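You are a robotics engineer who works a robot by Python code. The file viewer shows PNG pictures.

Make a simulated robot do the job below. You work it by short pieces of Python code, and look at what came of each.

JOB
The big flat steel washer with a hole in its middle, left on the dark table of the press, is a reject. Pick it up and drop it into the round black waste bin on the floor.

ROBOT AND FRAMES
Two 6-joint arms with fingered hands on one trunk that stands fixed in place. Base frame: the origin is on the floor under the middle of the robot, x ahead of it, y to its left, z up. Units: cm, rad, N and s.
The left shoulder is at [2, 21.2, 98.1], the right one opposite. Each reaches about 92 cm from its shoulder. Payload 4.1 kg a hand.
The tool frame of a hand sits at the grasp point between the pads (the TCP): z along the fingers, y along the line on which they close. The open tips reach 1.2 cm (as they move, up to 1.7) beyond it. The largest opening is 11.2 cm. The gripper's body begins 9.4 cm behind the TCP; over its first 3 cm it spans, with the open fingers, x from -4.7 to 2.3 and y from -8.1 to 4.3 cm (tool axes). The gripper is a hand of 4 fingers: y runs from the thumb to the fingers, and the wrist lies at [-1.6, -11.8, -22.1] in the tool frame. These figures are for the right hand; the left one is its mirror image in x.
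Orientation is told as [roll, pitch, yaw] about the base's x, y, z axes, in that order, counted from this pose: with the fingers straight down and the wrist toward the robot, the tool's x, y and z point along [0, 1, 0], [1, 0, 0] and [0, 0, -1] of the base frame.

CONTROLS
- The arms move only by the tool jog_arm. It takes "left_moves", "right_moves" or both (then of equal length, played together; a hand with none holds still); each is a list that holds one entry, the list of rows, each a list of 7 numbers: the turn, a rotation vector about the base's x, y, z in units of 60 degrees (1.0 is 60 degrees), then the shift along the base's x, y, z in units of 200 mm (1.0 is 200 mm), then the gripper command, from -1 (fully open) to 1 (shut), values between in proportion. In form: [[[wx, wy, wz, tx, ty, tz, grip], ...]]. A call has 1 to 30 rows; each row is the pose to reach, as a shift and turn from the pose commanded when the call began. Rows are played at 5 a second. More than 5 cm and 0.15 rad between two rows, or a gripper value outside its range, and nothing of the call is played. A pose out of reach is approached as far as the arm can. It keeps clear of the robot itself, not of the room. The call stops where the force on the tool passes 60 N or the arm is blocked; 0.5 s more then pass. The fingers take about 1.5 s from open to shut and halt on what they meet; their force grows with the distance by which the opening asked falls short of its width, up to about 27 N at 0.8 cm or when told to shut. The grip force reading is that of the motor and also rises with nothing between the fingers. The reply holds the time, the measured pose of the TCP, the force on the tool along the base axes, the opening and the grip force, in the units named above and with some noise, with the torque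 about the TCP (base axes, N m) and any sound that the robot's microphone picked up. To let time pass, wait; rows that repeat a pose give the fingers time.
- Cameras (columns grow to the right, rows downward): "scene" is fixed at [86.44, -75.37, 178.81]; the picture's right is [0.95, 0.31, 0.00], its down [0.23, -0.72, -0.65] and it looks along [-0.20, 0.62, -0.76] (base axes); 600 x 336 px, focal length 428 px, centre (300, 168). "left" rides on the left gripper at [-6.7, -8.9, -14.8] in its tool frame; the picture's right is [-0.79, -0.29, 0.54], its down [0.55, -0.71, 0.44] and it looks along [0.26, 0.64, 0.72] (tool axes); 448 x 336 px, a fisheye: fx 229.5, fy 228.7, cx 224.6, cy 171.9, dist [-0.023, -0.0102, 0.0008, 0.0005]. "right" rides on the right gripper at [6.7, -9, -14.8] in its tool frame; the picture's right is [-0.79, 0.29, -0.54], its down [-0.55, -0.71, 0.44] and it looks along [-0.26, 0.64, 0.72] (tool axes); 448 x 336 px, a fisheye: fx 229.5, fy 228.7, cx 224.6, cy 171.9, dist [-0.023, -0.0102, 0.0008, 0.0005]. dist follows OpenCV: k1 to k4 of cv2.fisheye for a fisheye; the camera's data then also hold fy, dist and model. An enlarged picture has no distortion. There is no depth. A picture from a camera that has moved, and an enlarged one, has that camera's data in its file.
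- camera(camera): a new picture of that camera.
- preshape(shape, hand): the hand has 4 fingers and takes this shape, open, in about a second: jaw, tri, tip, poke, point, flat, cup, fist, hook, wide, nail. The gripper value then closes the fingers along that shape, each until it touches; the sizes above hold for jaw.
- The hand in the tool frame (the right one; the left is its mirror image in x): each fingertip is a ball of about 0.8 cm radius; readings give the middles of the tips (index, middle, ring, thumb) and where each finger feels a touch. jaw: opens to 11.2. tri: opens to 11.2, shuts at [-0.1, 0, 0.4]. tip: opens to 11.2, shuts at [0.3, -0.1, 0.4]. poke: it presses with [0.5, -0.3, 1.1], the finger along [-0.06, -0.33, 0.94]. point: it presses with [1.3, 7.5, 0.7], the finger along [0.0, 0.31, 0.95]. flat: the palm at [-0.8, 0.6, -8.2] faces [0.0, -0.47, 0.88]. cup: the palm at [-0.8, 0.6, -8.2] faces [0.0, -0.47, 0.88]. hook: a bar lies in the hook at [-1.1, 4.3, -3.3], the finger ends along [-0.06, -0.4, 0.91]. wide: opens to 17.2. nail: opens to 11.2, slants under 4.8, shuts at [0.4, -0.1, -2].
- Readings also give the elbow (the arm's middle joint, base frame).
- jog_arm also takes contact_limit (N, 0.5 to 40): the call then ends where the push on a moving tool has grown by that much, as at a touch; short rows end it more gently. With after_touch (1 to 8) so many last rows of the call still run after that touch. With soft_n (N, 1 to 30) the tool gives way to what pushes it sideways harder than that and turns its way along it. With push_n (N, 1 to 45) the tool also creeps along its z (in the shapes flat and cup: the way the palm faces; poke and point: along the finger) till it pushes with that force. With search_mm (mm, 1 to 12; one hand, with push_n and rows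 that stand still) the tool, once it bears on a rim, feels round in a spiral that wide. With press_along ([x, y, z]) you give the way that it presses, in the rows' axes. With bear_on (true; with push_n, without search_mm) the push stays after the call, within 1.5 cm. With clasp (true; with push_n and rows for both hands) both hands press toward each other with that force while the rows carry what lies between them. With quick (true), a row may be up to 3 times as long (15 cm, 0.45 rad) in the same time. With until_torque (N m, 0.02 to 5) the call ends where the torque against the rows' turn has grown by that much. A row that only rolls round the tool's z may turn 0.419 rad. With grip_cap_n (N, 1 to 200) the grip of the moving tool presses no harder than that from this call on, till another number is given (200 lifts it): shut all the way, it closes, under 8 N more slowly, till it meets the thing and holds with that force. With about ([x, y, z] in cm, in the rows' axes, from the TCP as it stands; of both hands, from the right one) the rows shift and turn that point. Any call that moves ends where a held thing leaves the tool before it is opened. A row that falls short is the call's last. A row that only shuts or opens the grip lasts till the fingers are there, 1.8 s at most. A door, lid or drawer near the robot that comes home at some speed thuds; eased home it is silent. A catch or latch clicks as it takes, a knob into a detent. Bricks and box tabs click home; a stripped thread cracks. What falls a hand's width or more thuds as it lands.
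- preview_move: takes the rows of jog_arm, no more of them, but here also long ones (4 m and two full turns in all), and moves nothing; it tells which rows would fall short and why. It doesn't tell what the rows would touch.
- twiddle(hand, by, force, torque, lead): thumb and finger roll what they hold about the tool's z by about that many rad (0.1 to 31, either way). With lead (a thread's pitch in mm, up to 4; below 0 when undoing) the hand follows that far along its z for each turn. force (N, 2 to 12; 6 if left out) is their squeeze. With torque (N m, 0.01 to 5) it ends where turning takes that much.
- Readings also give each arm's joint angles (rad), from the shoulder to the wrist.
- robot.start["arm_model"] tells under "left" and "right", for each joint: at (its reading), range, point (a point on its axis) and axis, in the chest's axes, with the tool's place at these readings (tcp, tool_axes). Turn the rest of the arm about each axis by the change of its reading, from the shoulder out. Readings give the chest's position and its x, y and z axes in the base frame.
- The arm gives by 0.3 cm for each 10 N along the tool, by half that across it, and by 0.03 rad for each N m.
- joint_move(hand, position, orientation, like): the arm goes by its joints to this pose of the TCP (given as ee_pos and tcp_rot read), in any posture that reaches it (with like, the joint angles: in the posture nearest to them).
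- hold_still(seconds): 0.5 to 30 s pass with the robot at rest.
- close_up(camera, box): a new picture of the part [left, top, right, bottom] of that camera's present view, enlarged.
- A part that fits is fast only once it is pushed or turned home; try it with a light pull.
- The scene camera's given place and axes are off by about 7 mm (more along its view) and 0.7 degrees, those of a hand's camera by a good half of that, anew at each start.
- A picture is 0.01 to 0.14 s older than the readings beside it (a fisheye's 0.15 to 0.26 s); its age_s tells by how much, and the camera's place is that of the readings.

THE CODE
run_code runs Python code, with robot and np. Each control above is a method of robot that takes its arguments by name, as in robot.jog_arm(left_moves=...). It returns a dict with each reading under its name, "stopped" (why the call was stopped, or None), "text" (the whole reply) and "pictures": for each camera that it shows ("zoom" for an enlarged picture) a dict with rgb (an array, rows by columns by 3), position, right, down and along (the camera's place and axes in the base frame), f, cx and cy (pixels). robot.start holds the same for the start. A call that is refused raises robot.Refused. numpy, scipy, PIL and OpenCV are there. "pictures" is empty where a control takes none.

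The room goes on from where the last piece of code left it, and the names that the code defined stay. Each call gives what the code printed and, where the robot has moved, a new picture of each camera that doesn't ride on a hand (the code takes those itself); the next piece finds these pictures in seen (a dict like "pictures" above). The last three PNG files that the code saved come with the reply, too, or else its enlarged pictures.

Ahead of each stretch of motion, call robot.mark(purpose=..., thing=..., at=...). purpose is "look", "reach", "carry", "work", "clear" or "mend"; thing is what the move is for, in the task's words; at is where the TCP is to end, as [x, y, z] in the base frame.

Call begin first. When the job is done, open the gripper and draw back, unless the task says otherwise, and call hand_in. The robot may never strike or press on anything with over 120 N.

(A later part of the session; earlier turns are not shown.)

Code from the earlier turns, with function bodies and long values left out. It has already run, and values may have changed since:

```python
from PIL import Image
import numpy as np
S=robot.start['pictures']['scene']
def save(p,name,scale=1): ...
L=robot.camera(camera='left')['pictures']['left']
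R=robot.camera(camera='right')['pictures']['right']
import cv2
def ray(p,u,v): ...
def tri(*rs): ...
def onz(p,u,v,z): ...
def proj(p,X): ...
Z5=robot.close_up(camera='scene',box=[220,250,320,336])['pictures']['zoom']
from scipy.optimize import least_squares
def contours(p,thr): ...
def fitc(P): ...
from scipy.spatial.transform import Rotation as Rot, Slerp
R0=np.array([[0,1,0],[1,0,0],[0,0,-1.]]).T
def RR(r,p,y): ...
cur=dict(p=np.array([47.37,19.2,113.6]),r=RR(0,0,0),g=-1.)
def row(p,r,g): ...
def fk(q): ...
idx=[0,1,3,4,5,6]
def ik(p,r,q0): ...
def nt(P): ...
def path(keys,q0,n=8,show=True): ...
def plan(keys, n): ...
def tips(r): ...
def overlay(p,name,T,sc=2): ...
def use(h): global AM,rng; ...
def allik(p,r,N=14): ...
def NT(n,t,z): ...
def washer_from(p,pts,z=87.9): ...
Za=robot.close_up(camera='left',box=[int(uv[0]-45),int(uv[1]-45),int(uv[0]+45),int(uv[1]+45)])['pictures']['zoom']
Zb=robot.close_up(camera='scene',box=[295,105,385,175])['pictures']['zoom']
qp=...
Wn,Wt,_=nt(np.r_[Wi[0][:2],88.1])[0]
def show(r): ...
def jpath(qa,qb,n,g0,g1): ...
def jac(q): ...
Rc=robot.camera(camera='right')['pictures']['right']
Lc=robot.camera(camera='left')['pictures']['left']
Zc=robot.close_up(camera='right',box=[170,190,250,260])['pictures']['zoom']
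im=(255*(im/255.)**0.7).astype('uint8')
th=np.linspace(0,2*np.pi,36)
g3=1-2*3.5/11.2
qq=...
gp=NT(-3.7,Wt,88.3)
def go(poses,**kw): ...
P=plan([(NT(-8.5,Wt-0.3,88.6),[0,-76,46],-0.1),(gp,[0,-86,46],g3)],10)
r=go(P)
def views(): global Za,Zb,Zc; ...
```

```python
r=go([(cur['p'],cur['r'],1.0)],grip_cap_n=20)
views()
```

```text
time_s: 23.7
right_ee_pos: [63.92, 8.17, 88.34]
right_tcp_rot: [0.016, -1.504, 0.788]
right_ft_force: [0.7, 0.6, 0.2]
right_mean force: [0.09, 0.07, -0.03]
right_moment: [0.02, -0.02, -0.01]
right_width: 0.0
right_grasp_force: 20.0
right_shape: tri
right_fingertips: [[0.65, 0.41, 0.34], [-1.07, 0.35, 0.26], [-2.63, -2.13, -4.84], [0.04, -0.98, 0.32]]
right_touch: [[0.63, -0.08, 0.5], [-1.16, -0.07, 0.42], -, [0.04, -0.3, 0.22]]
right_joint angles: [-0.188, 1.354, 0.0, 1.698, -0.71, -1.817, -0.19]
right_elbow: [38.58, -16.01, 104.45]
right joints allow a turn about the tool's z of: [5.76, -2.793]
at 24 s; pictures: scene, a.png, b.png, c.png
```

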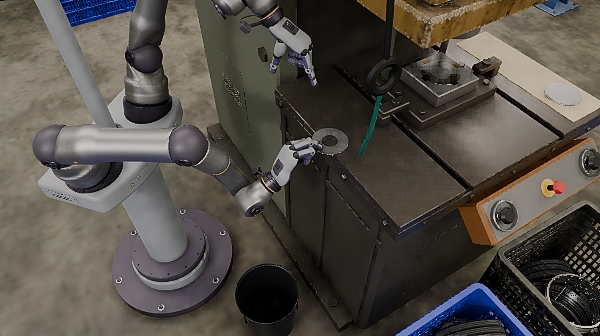

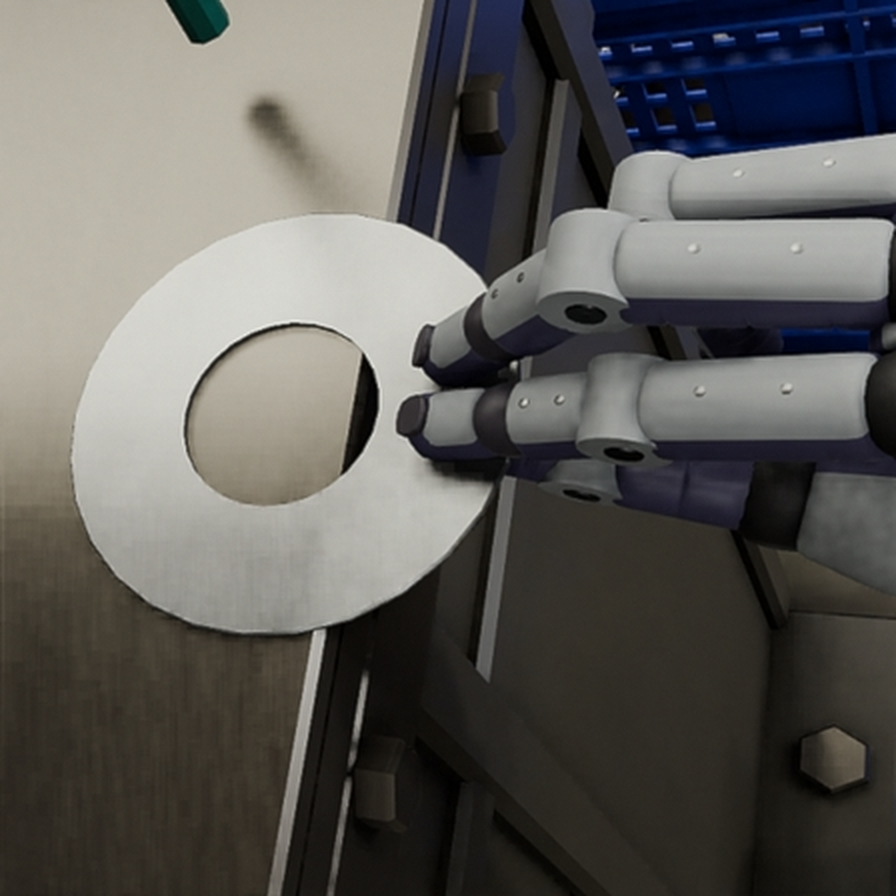

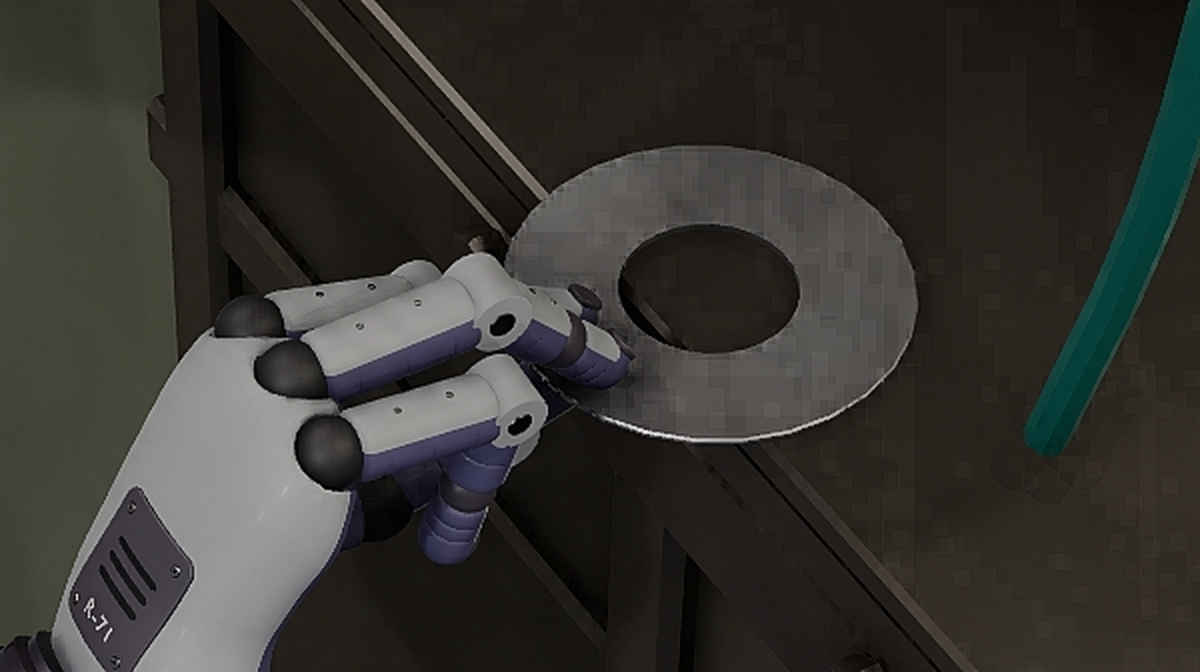

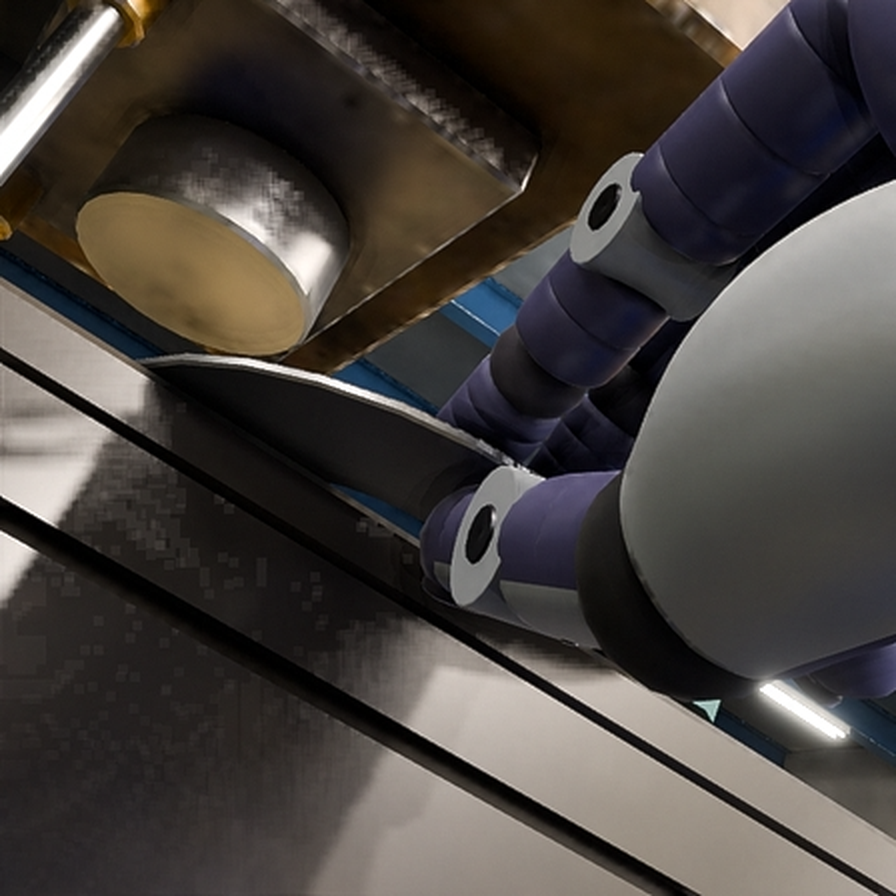

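```python
up=NT(-5.0,Wt,92.3)
robot.mark(purpose='carry',thing='steel washer',at=up.round(1).tolist())
P=plan([(NT(-3.9,Wt,90),[0,-85,46],1),(up,[0,-82,46],1)],5)
r=go(P)
Zb=robot.close_up(camera='scene',box=[270,100,370,175])['pictures']['zoom'];save(Zb,'b.png',2)
Zc=robot.close_up(camera='right',box=[120,110,290,280])['pictures']['zoom'];save(Zc,'c.png',2)
Zd=robot.close_up(camera='left',box=[355,195,435,275])['pictures']['zoom'];save(Zd,'d.png',2)
```

```text
time_s: 25.2
right_ee_pos: [63.08, 7.24, 92.1]
right_tcp_rot: [-0.021, -1.428, 0.825]
right_ft_force: [0.1, 0.1, -1.5]
right_moment: [-0.01, 0.06, 0.0]
right_width: 0.0
right_grasp_force: 19.8
right_shape: tri
right_fingertips: [[0.57, 0.42, 0.49], [-1.1, 0.42, 0.42], [-2.77, -2.36, -6.31], [0.11, -0.81, 0.31]]
right_touch: [[0.76, -0.03, 0.3], [-1.06, -0.13, 0.19], -, [0.01, -0.34, 0.4]]
right_joint angles: [-0.208, 1.197, 0.0, 1.861, -0.675, -1.744, -0.197]
right_elbow: [37.25, -17.89, 110.04]
right joints allow a turn about the tool's z of: [2.618, -2.793]
at 25 s; pictures: scene, b.png, c.png, d.png
```

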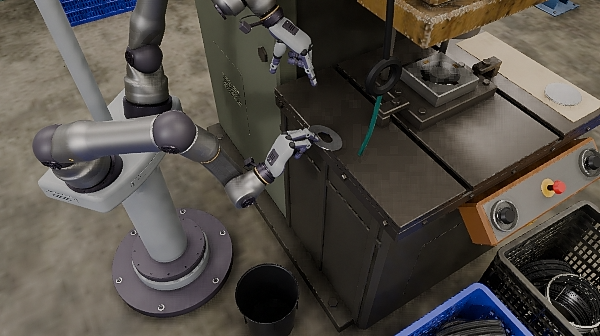

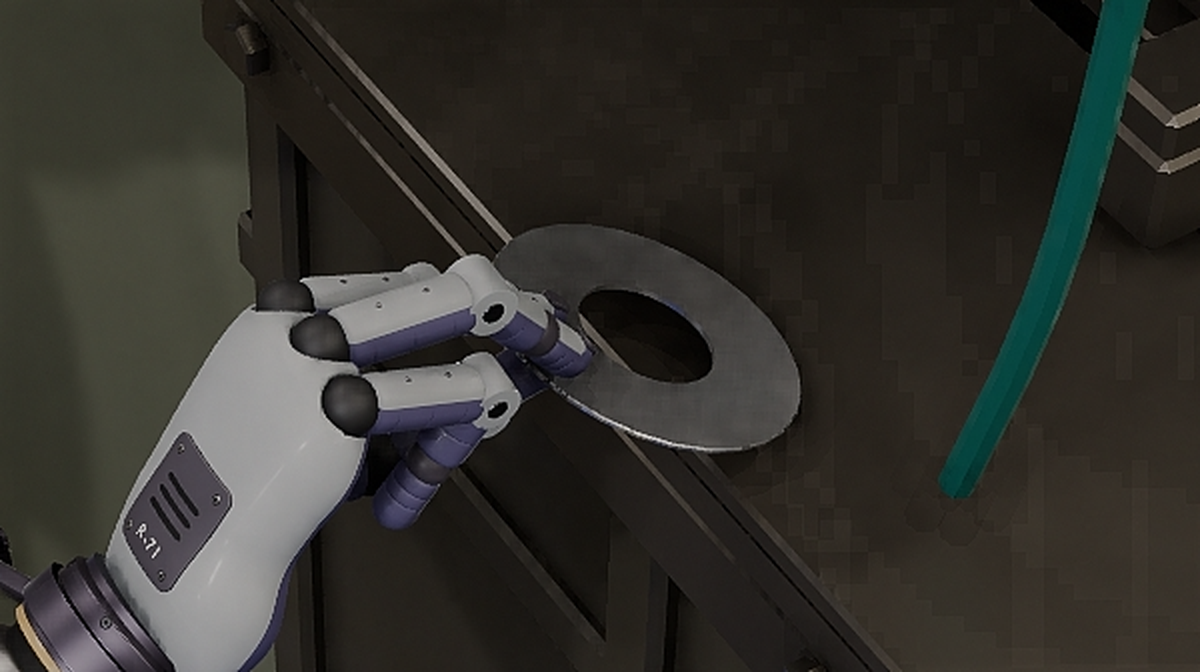

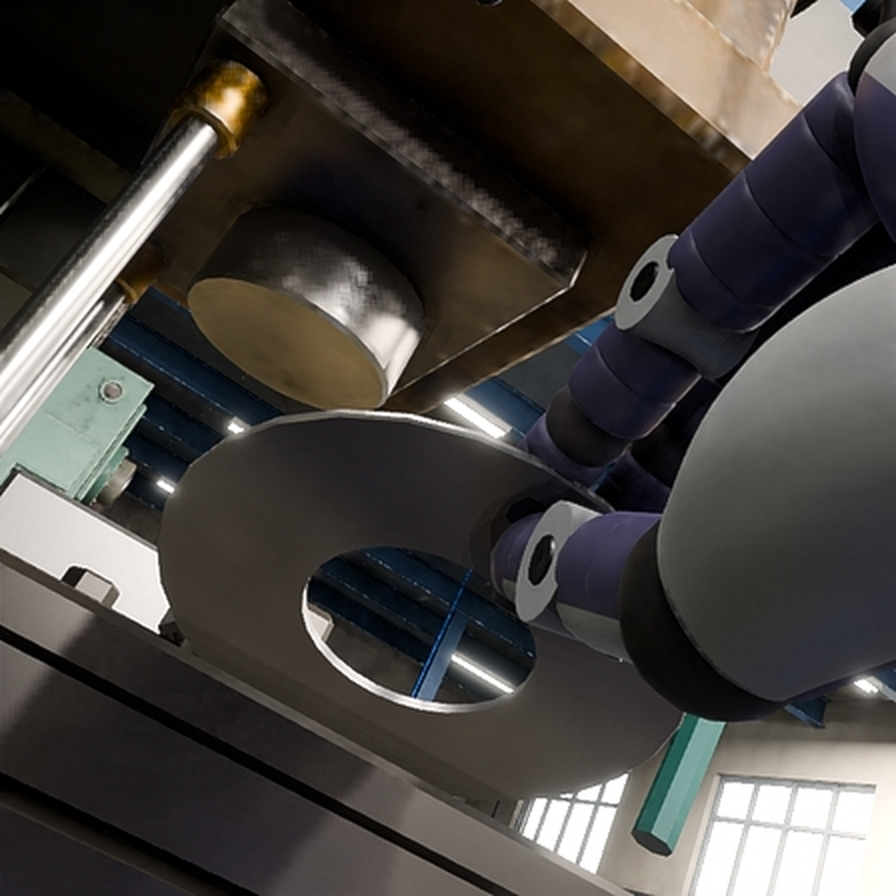

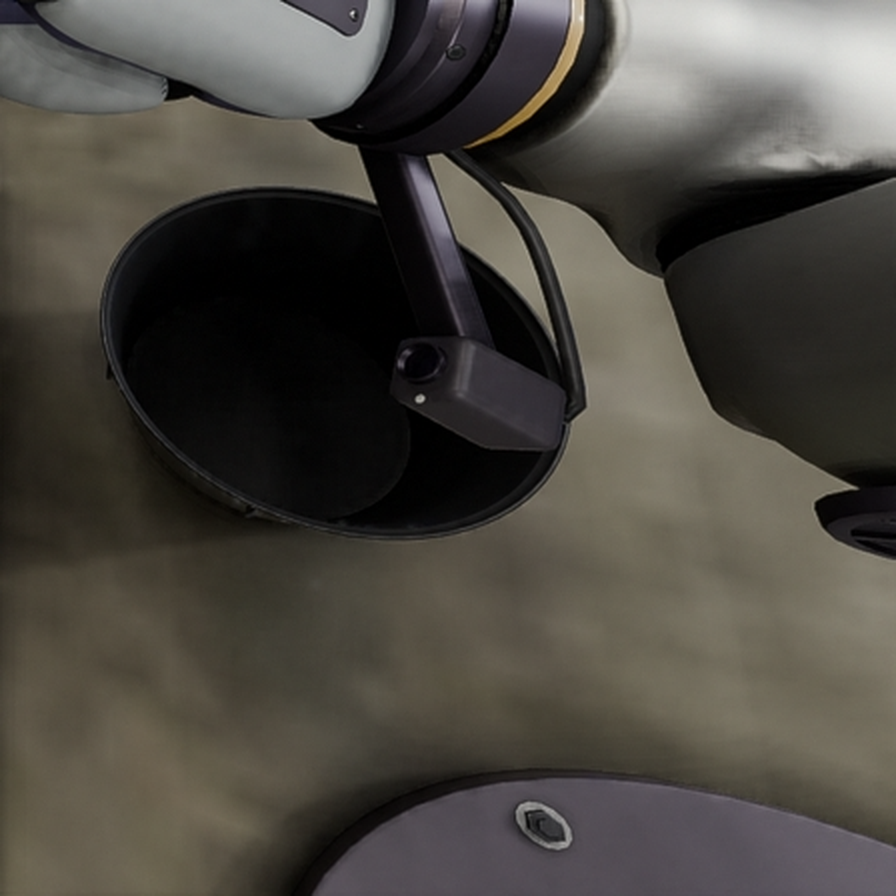

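```python
def fit3(obs,c0,n0):
    def f(x):
        c=x[:3];n=np.array([x[3],x[4],1]);n/=np.linalg.norm(n);res=[]
        for p,pts,rad in obs:
            for u,v in pts:
                o,d=ray(p,u/2,v/2);X=o+d*((c-o)@n)/(d@n);res.append((np.linalg.norm(X-c)-rad)*abs(d@n)**.5)
        return res
    s=least_squares(f,[*c0,*n0]);n=np.array([s.x[3],s.x[4],1]);n/=np.linalg.norm(n)
    return s.x[:3].round(2),n.round(3),np.degrees(np.arccos(n[2])).round(1),np.std(s.fun).round(3)
c,n,a,e=fit3([(Zc,[(340,415),(230,440),(175,490),(158,555),(172,615),(450,430),(560,793),(630,772),(680,720)],5.55),(Zc,[(380,545),(320,565),(305,600),(330,650),(400,697),(470,703),(520,685),(537,650)],2.45)],[66,10,90],[.3,.3]);print(c,n,a,e,'low rim',c[2]-5.55*np.sin(np.radians(a)))
c2,n2,a2,e2=fit3([(Zb,[(580,223),(520,238),(497,265),(690,258),(770,315),(801,385),(780,432),(710,450),(630,432)],5.55),(Zb,[(610,288),(580,305),(600,345),(680,383),(713,360),(680,310)],2.45)],[66,10,90],[.3,.3]);print(c2,n2,a2,e2,'low rim',c2[2]-5.55*np.sin(np.radians(a2)))
bp=[(260,187),(160,215),(101,315),(130,410),(220,490),(330,532),(420,538),(510,510),(565,440),(530,310)]
for z in (23,24.5,26): print(z,fitc(np.array([onz(Zd,u/2,v/2,z) for u,v in bp])),fitc(np.array([onz(Z5,u/2,v/2,z) for u,v in [(330,350),(825,320),(590,104),(570,576),(400,185),(760,180),(400,515),(750,500)]])))
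```

```text
[66.06 10.42 90.61] [0.298 0.23  0.926] 22.1 0.047 low rim 88.52195533957652
[65.95 12.73 88.09] [0.302 0.229 0.925] 22.3 0.067 low rim 85.98401831461402
23 (array([ 52.01, -13.46,  12.45]), np.float64(0.029)) (array([ 52.56, -11.52,  12.16]), np.float64(0.034))
24.5 (array([ 51.91, -13.1 ,  12.26]), np.float64(0.029)) (array([ 52.88, -12.13,  12.05]), np.float64(0.034))
26 (array([ 51.81, -12.74,  12.07]), np.float64(0.029)) (array([ 53.21, -12.75,  11.93]), np.float64(0.033))
at 25 s; pictures: none, as the robot has not moved
```

```python
print('blue crate corners',tri(ray(L,845/2,232/2),ray(R,412/2,487/2)),tri(ray(S,1195/2.5,712/2.5),ray(R,300/2,190/2)))
drop=[51.7,-13.0,31.5]
keys=[(NT(-8,Wt,94.5),[0,-70,44],1),(NT(-15,Wt-.5,92),[0,-54,40],1),([54,-6,78],[0,-42,32],1),([52,-11.5,55],[0,-24,22],1),(drop,[0,-10,18],1)]
P=plan(keys,30)
print(robot.preview_move(right_moves=[[row(*x) for x in P]])['text'])
qq=np.array(r['right_joint angles']);pp=cur['p'];rr=cur['r']
for p_,r_,g_ in P:
    qq,e=ik(p_,r_,qq);pts=fk(qq)[2];tip=p_+9.3*(r_.as_matrix()@R0)[:,2]
    print(p_.round(0),qq[idx].round(2),round(e,2),'step',round(np.linalg.norm(p_-pp),1),round((r_*rr.inv()).magnitude(),2),'wrist',pts[5].round(0),'rim nt',nt(tip)[0]);pp=p_;rr=r_
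```

```text
blue crate corners (array([ 74.78, -51.03,  43.94]), [0.23, 0.23]) (array([123.34,   3.37,  44.92]), [0.2, 0.2])
every row is in reach
right fingertips at the last pose, as now bent (base frame): [[52.1, -12.3, 31.1], [52.5, -13.9, 31.2], [49.3, -16.7, 37.3], [51.0, -13.1, 31.1]]
[63.  7. 93.] [-0.22  1.14  1.92 -0.65 -1.7  -0.2 ] 0.0 step 1.0 0.05 wrist [ 47. -11.  86.] rim nt [ 3.5 34.  91.3]
[62.  6. 94.] [-0.23  1.07  1.98 -0.62 -1.64 -0.2 ] 0.0 step 1.1 0.06 wrist [ 46. -12.  88.] rim nt [ 2.6 33.9 91.5]
[62.  5. 94.] [-0.23  1.01  2.04 -0.59 -1.58 -0.2 ] 0.0 step 1.1 0.06 wrist [ 45. -13.  90.] rim nt [ 1.5 33.8 91.5]
[61.  5. 94.] [-0.24  0.95  2.1  -0.56 -1.52 -0.2 ] 0.0 step 1.2 0.07 wrist [ 44. -14.  92.] rim nt [ 0.1 33.7 91.1]
[60.  3. 94.] [-0.23  0.89  2.17 -0.54 -1.46 -0.21] 0.0 step 1.7 0.07 wrist [ 42. -15.  93.] rim nt [-1.8 33.6 90.1]
[59.  2. 94.] [-0.23  0.84  2.23 -0.51 -1.4  -0.22] 0.0 step 2.0 0.08 wrist [ 41. -16.  94.] rim nt [-4.1 33.3 88.9]
[57.  0. 93.] [-0.22  0.79  2.29 -0.48 -1.34 -0.24] 0.0 step 2.1 0.07 wrist [ 40. -17.  95.] rim nt [-6.3 33.1 87.5]
[57. -1. 92.] [-0.21  0.77  2.33 -0.46 -1.31 -0.25] 0.0 step 1.9 0.06 wrist [ 39. -18.  95.] rim nt [-8.2 32.7 85.9]
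[56. -2. 90.] [-0.19  0.78  2.36 -0.43 -1.31 -0.28] 0.0 step 2.3 0.05 wrist [ 38. -19.  95.] rim nt [-9.8 32.3 83.7]
[55. -3. 87.] [-0.17  0.82  2.38 -0.41 -1.33 -0.31] 0.0 step 3.0 0.05 wrist [ 37. -19.  93.] rim nt [-11.3  31.9  80.8]
[55. -4. 84.] [-0.14  0.88  2.39 -0.39 -1.37 -0.35] 0.0 step 3.4 0.05 wrist [ 36. -19.  91.] rim nt [-12.7  31.5  77.3]
[54. -5. 80.] [-0.12  0.94  2.39 -0.37 -1.4  -0.38] 0.0 step 3.5 0.05 wrist [ 35. -20.  88.] rim nt [-14.   31.1  73.7]
[54. -6. 77.] [-0.09  1.    2.37 -0.35 -1.42 -0.41] 0.0 step 3.3 0.05 wrist [ 35. -20.  86.] rim nt [-15.3  30.7  70.3]
[54. -7. 74.] [-0.06  1.06  2.36 -0.33 -1.42 -0.42] 0.0 step 3.2 0.05 wrist [ 34. -20.  84.] rim nt [-16.6  30.3  67. ]
[53. -8. 71.] [-0.04  1.12  2.33 -0.31 -1.42 -0.44] 0.0 step 3.3 0.05 wrist [ 34. -20.  82.] rim nt [-17.9  29.9  63.6]
[53. -9. 68.] [-0.01  1.18  2.29 -0.28 -1.41 -0.45] 0.0 step 3.3 0.05 wrist [ 34. -20.  80.] rim nt [-19.1  29.6  60.2]
[ 53. -10.  65.] [ 0.01  1.24  2.25 -0.27 -1.4  -0.46] 0.0 step 3.3 0.05 wrist [ 34. -21.  78.] rim nt [-20.3  29.3  56.9]
[ 52. -10.  62.] [ 0.04  1.3   2.19 -0.25 -1.37 -0.47] 0.0 step 3.2 0.05 wrist [ 34. -21.  75.] rim nt [-21.3  29.1  53.5]
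[ 52. -11.  59.] [ 0.06  1.36  2.13 -0.23 -1.34 -0.48] 0.0 step 3.2 0.05 wrist [ 34. -21.  73.] rim nt [-22.2  28.9  50.2]
[ 52. -11.  55.] [ 0.08  1.41  2.06 -0.22 -1.3  -0.48] 0.0 step 3.1 0.04 wrist [ 34. -20.  71.] rim nt [-22.9  28.8  46.9]
[ 52. -12.  52.] [ 0.1   1.47  1.99 -0.21 -1.25 -0.49] 0.0 step 3.1 0.04 wrist [ 35. -20.  68.] rim nt [-23.5  28.7  43.8]
[ 52. -12.  49.] [ 0.12  1.53  1.9  -0.2  -1.2  -0.49] 0.0 step 3.0 0.04 wrist [ 35. -20.  66.] rim nt [-24.   28.7  40.7]
[ 52. -12.  47.] [ 0.14  1.59  1.82 -0.19 -1.15 -0.49] 0.0 step 2.9 0.03 wrist [ 35. -20.  64.] rim nt [-24.5  28.6  37.7]
[ 52. -13.  44.] [ 0.15  1.64  1.73 -0.19 -1.1  -0.49] 0.0 step 2.7 0.03 wrist [ 36. -20.  62.] rim nt [-24.9  28.6  34.9]
[ 52. -13.  41.] [ 0.17  1.7   1.65 -0.18 -1.04 -0.5 ] 0.0 step 2.6 0.03 wrist [ 36. -20.  59.] rim nt [-25.3  28.6  32.2]
[ 52. -13.  39.] [ 0.18  1.75  1.56 -0.18 -0.99 -0.5 ] 0.0 step 2.4 0.02 wrist [ 36. -20.  57.] rim nt [-25.6  28.7  29.8]
[ 52. -13.  37.] [ 0.2   1.8   1.47 -0.18 -0.93 -0.5 ] 0.0 step 2.2 0.02 wrist [ 37. -20.  56.] rim nt [-25.8  28.7  27.5]
[ 52. -13.  35.] [ 0.21  1.85  1.38 -0.18 -0.88 -0.5 ] 0.0 step 2.0 0.02 wrist [ 37. -20.  54.] rim nt [-26.   28.8  25.5]
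[ 52. -13.  33.] [ 0.22  1.89  1.3  -0.18 -0.83 -0.5 ] 0.0 step 1.7 0.02 wrist [ 37. -19.  52.] rim nt [-26.2  28.8  23.8]
[ 52. -13.  32.] [ 0.22  1.93  1.23 -0.19 -0.79 -0.49] 0.0 step 1.4 0.01 wrist [ 37. -19.  51.] rim nt [-26.3  28.9  22.3]
at 25 s; pictures: scene
```

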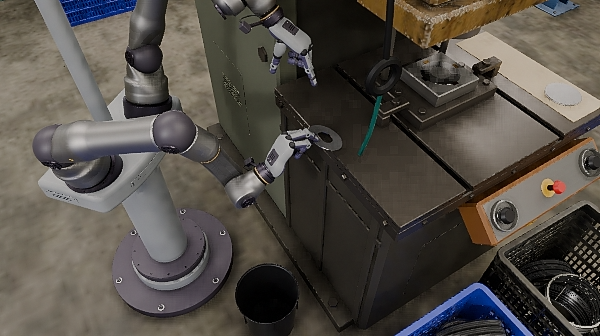

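```python
keys=[(NT(-8,Wt,95.2),[0,-73,44],1),(NT(-15,Wt-.5,93),[0,-56,40],1),([54,-6,78],[0,-42,32],1),([52,-11.5,55],[0,-24,22],1),(drop,[0,-10,18],1)]
P=plan(keys,30)
pv=robot.preview_move(right_moves=[[row(*x) for x in P]])['text'];print(pv)
assert 'every row is in reach' in pv
robot.mark(purpose='carry',thing='steel washer',at=drop)
r=go(P)
Rc=robot.camera(camera='right')['pictures']['right'];save(Rc,'r.png',2)
Zb=robot.close_up(camera='scene',box=[200,220,340,336])['pictures']['zoom'];save(Zb,'b.png',2)
Zd=robot.close_up(camera='left',box=[355,195,435,275])['pictures']['zoom'];save(Zd,'d.png',2)
```

```text
every row is in reach
right fingertips at the last pose, as now bent (base frame): [[52.1, -12.2, 31.1], [52.5, -13.9, 31.2], [49.3, -16.7, 37.3], [51.0, -13.1, 31.1]]
time_s: 31.6
right_ee_pos: [51.57, -12.94, 31.46]
right_tcp_rot: [0.003, -0.172, 0.313]
right_ft_force: [0.3, 0.3, -0.5]
right_moment: [0.0, -0.03, 0.03]
right_width: 0.0
right_grasp_force: 19.9
right_shape: tri
right_fingertips: [[0.61, 0.42, 0.34], [-1.1, 0.42, 0.42], [-2.77, -2.36, -6.31], [0.06, -0.92, 0.33]]
right_touch: [[0.57, -0.08, 0.38], [-1.11, -0.09, 0.26], -, [-0.04, -0.31, 0.34]]
right_joint angles: [0.223, 1.929, 0.0, 1.236, -0.19, -0.787, -0.49]
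right_elbow: [34.85, -22.34, 79.96]
right joints allow a turn about the tool's z of: [1.222, -0.873]
at 32 s; pictures: scene, r.png, b.png, d.png
```

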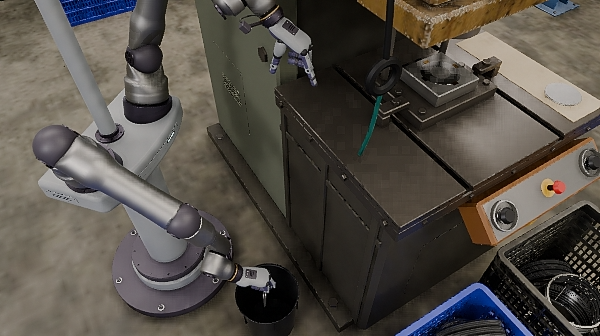

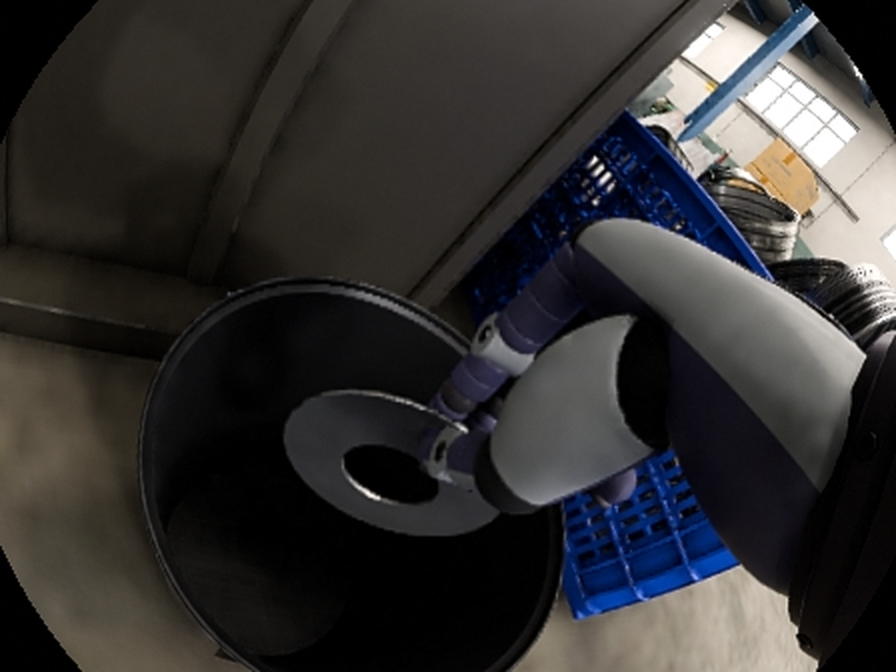

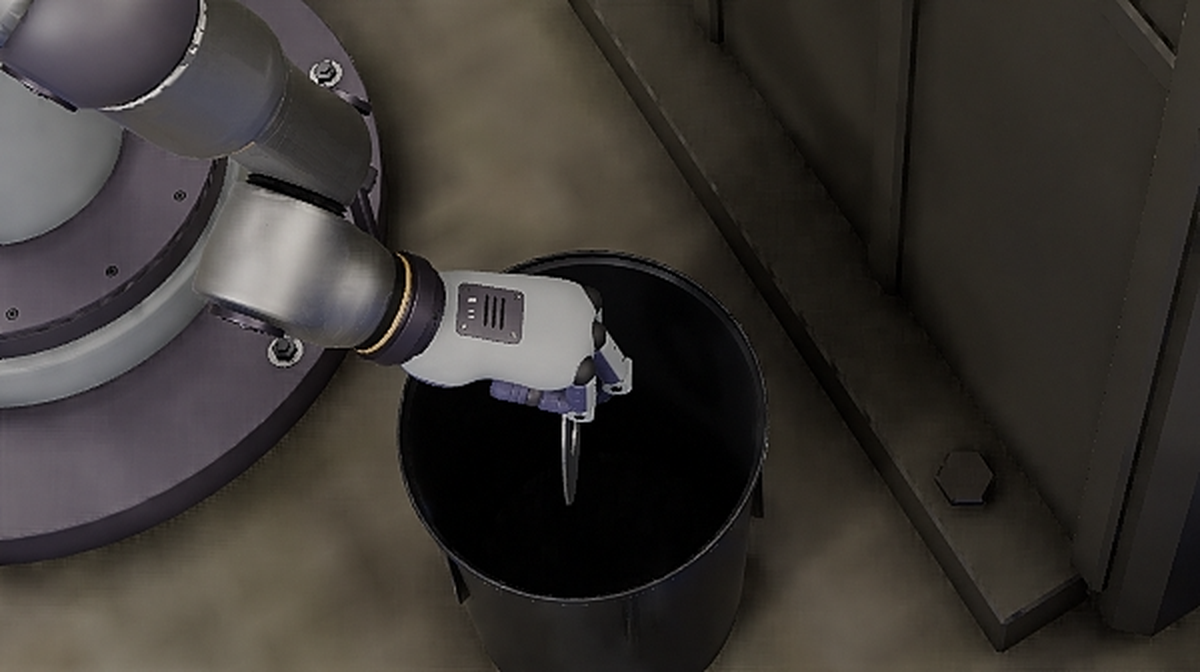

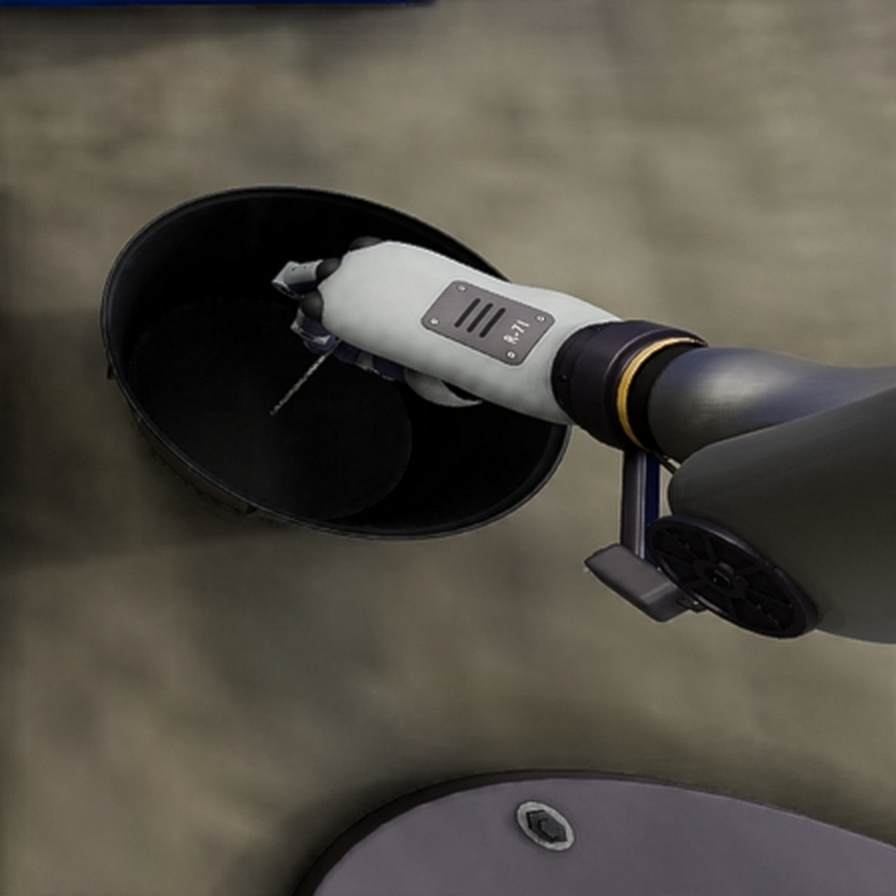

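```python
end=[50,-24,62]
robot.mark(purpose='clear',thing='steel washer',at=end)
P0=[(cur['p'],cur['r'],g) for g in (0.7,0.4,0.1,-0.2)]
cur['g']=-0.2
P=P0+plan([([51.5,-14,39],[0,-11,17],-1),(end,[0,-18,5],-1)],13)
pv=robot.preview_move(right_moves=[[row(*x) for x in P]])['text'];print(pv)
assert 'every row is in reach' in pv
r=go(P)
import time;time.sleep(2.5)
def bright(p,name):
    im=cv2.resize(np.asarray(p['rgb']).astype('uint8'),None,fx=2,fy=2,interpolation=cv2.INTER_CUBIC);Image.fromarray((255*(im/255.)**0.55).astype('uint8')).save(name)
Rc=robot.camera(camera='right')['pictures']['right'];bright(Rc,'r.png')
Zb=robot.close_up(camera='scene',box=[220,250,320,336])['pictures']['zoom'];bright(Zb,'b.png')
Zd=robot.close_up(camera='left',box=[355,195,435,275])['pictures']['zoom'];bright(Zd,'d.png')
```

```text
every row is in reach
right fingertips at the last pose, as now bent (base frame): [[50.5, -23.4, 61.7], [50.6, -25.0, 61.7], [46.0, -27.2, 67.2], [49.2, -24.1, 61.4]]
time_s: 37.7
right_ee_pos: [49.78, -24.01, 62.03]
right_tcp_rot: [0.001, -0.312, 0.082]
right_ft_force: [-0.6, -0.8, -1.3]
right_moment: [0.0, 0.0, 0.0]
right_width: 10.72
right_grasp_force: 0.0
right_shape: tri
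right_fingertips: [[1.21, 6.36, 0.36], [-1.08, 6.22, 0.41], [-2.67, -2.13, -4.64], [-0.02, -6.51, 0.19]]
right_joint angles: [0.183, 1.127, 0.0, 2.272, -0.021, -1.23, -0.431]
right_elbow: [36.79, -31.52, 107.97]
right joints allow a turn about the tool's z of: [3.491, -1.396]
heard: thud
at 38 s; pictures: scene, r.png, b.png, d.png
```

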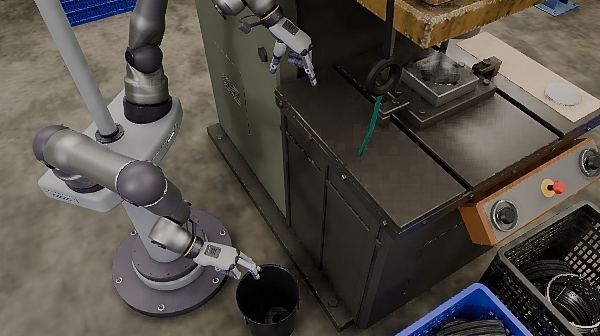

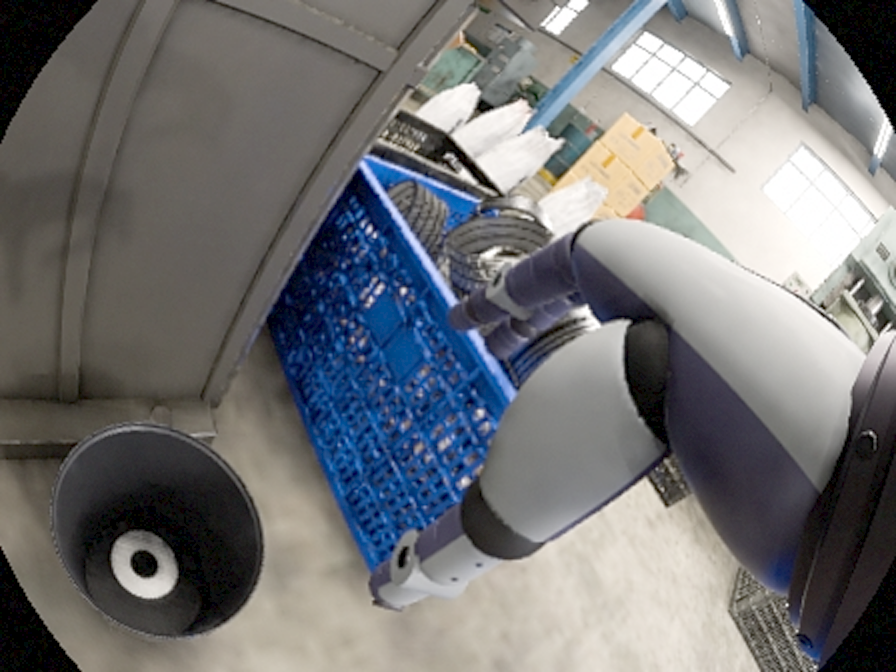

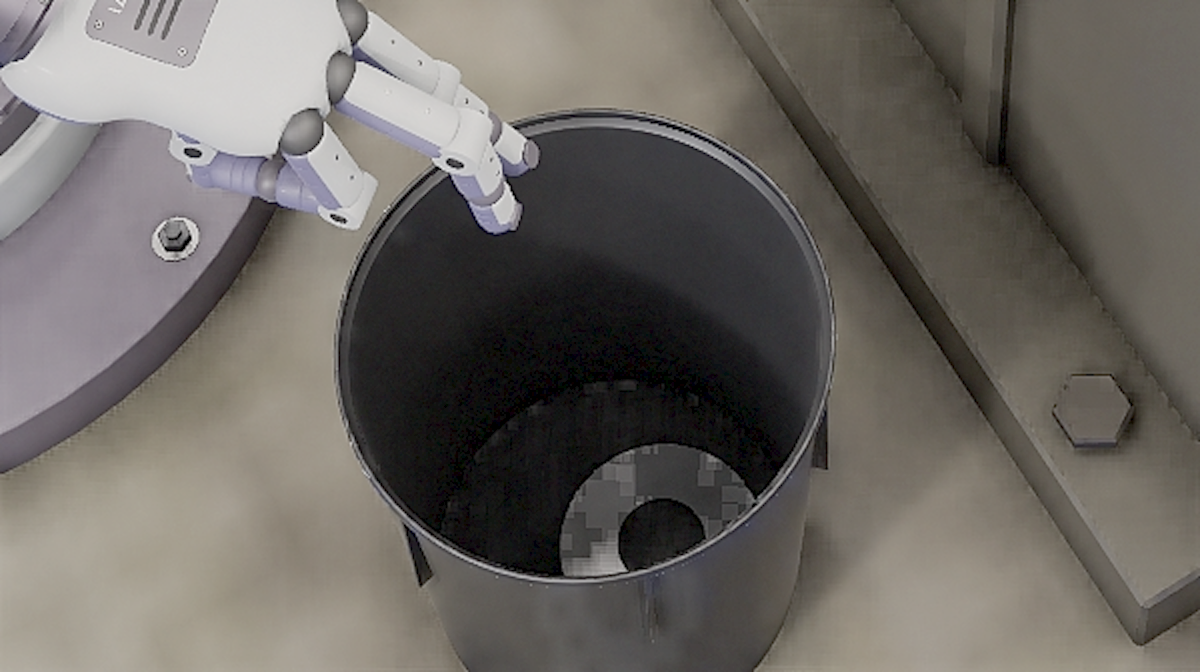

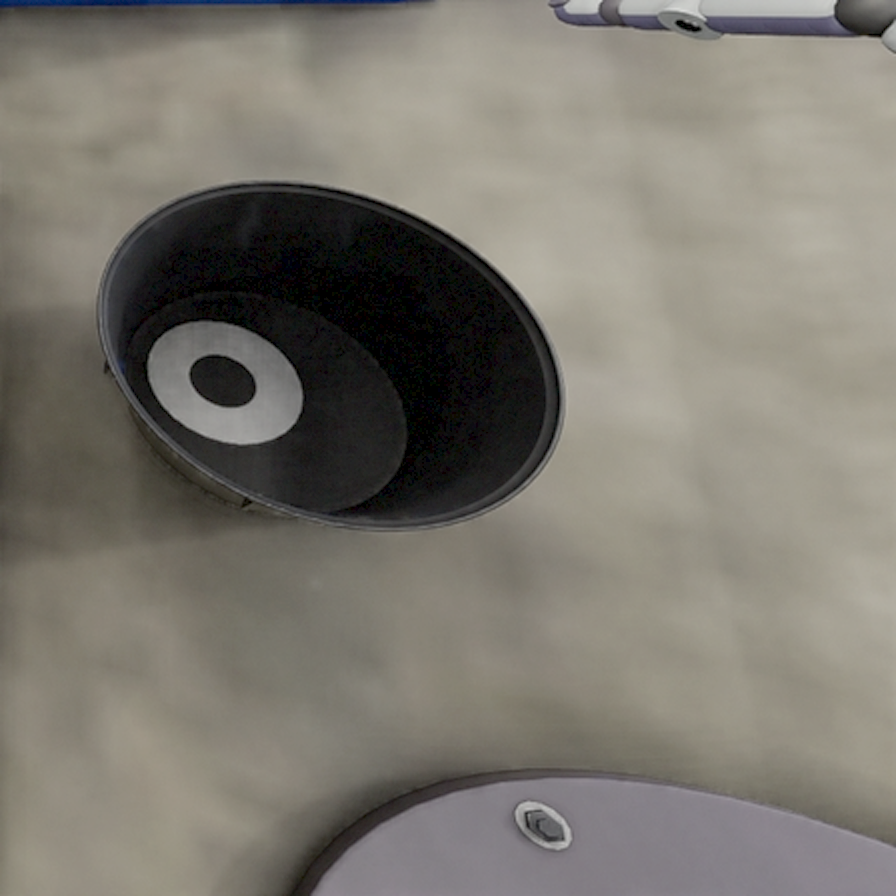

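Request:
hand_in()

```text
Handed in.
```

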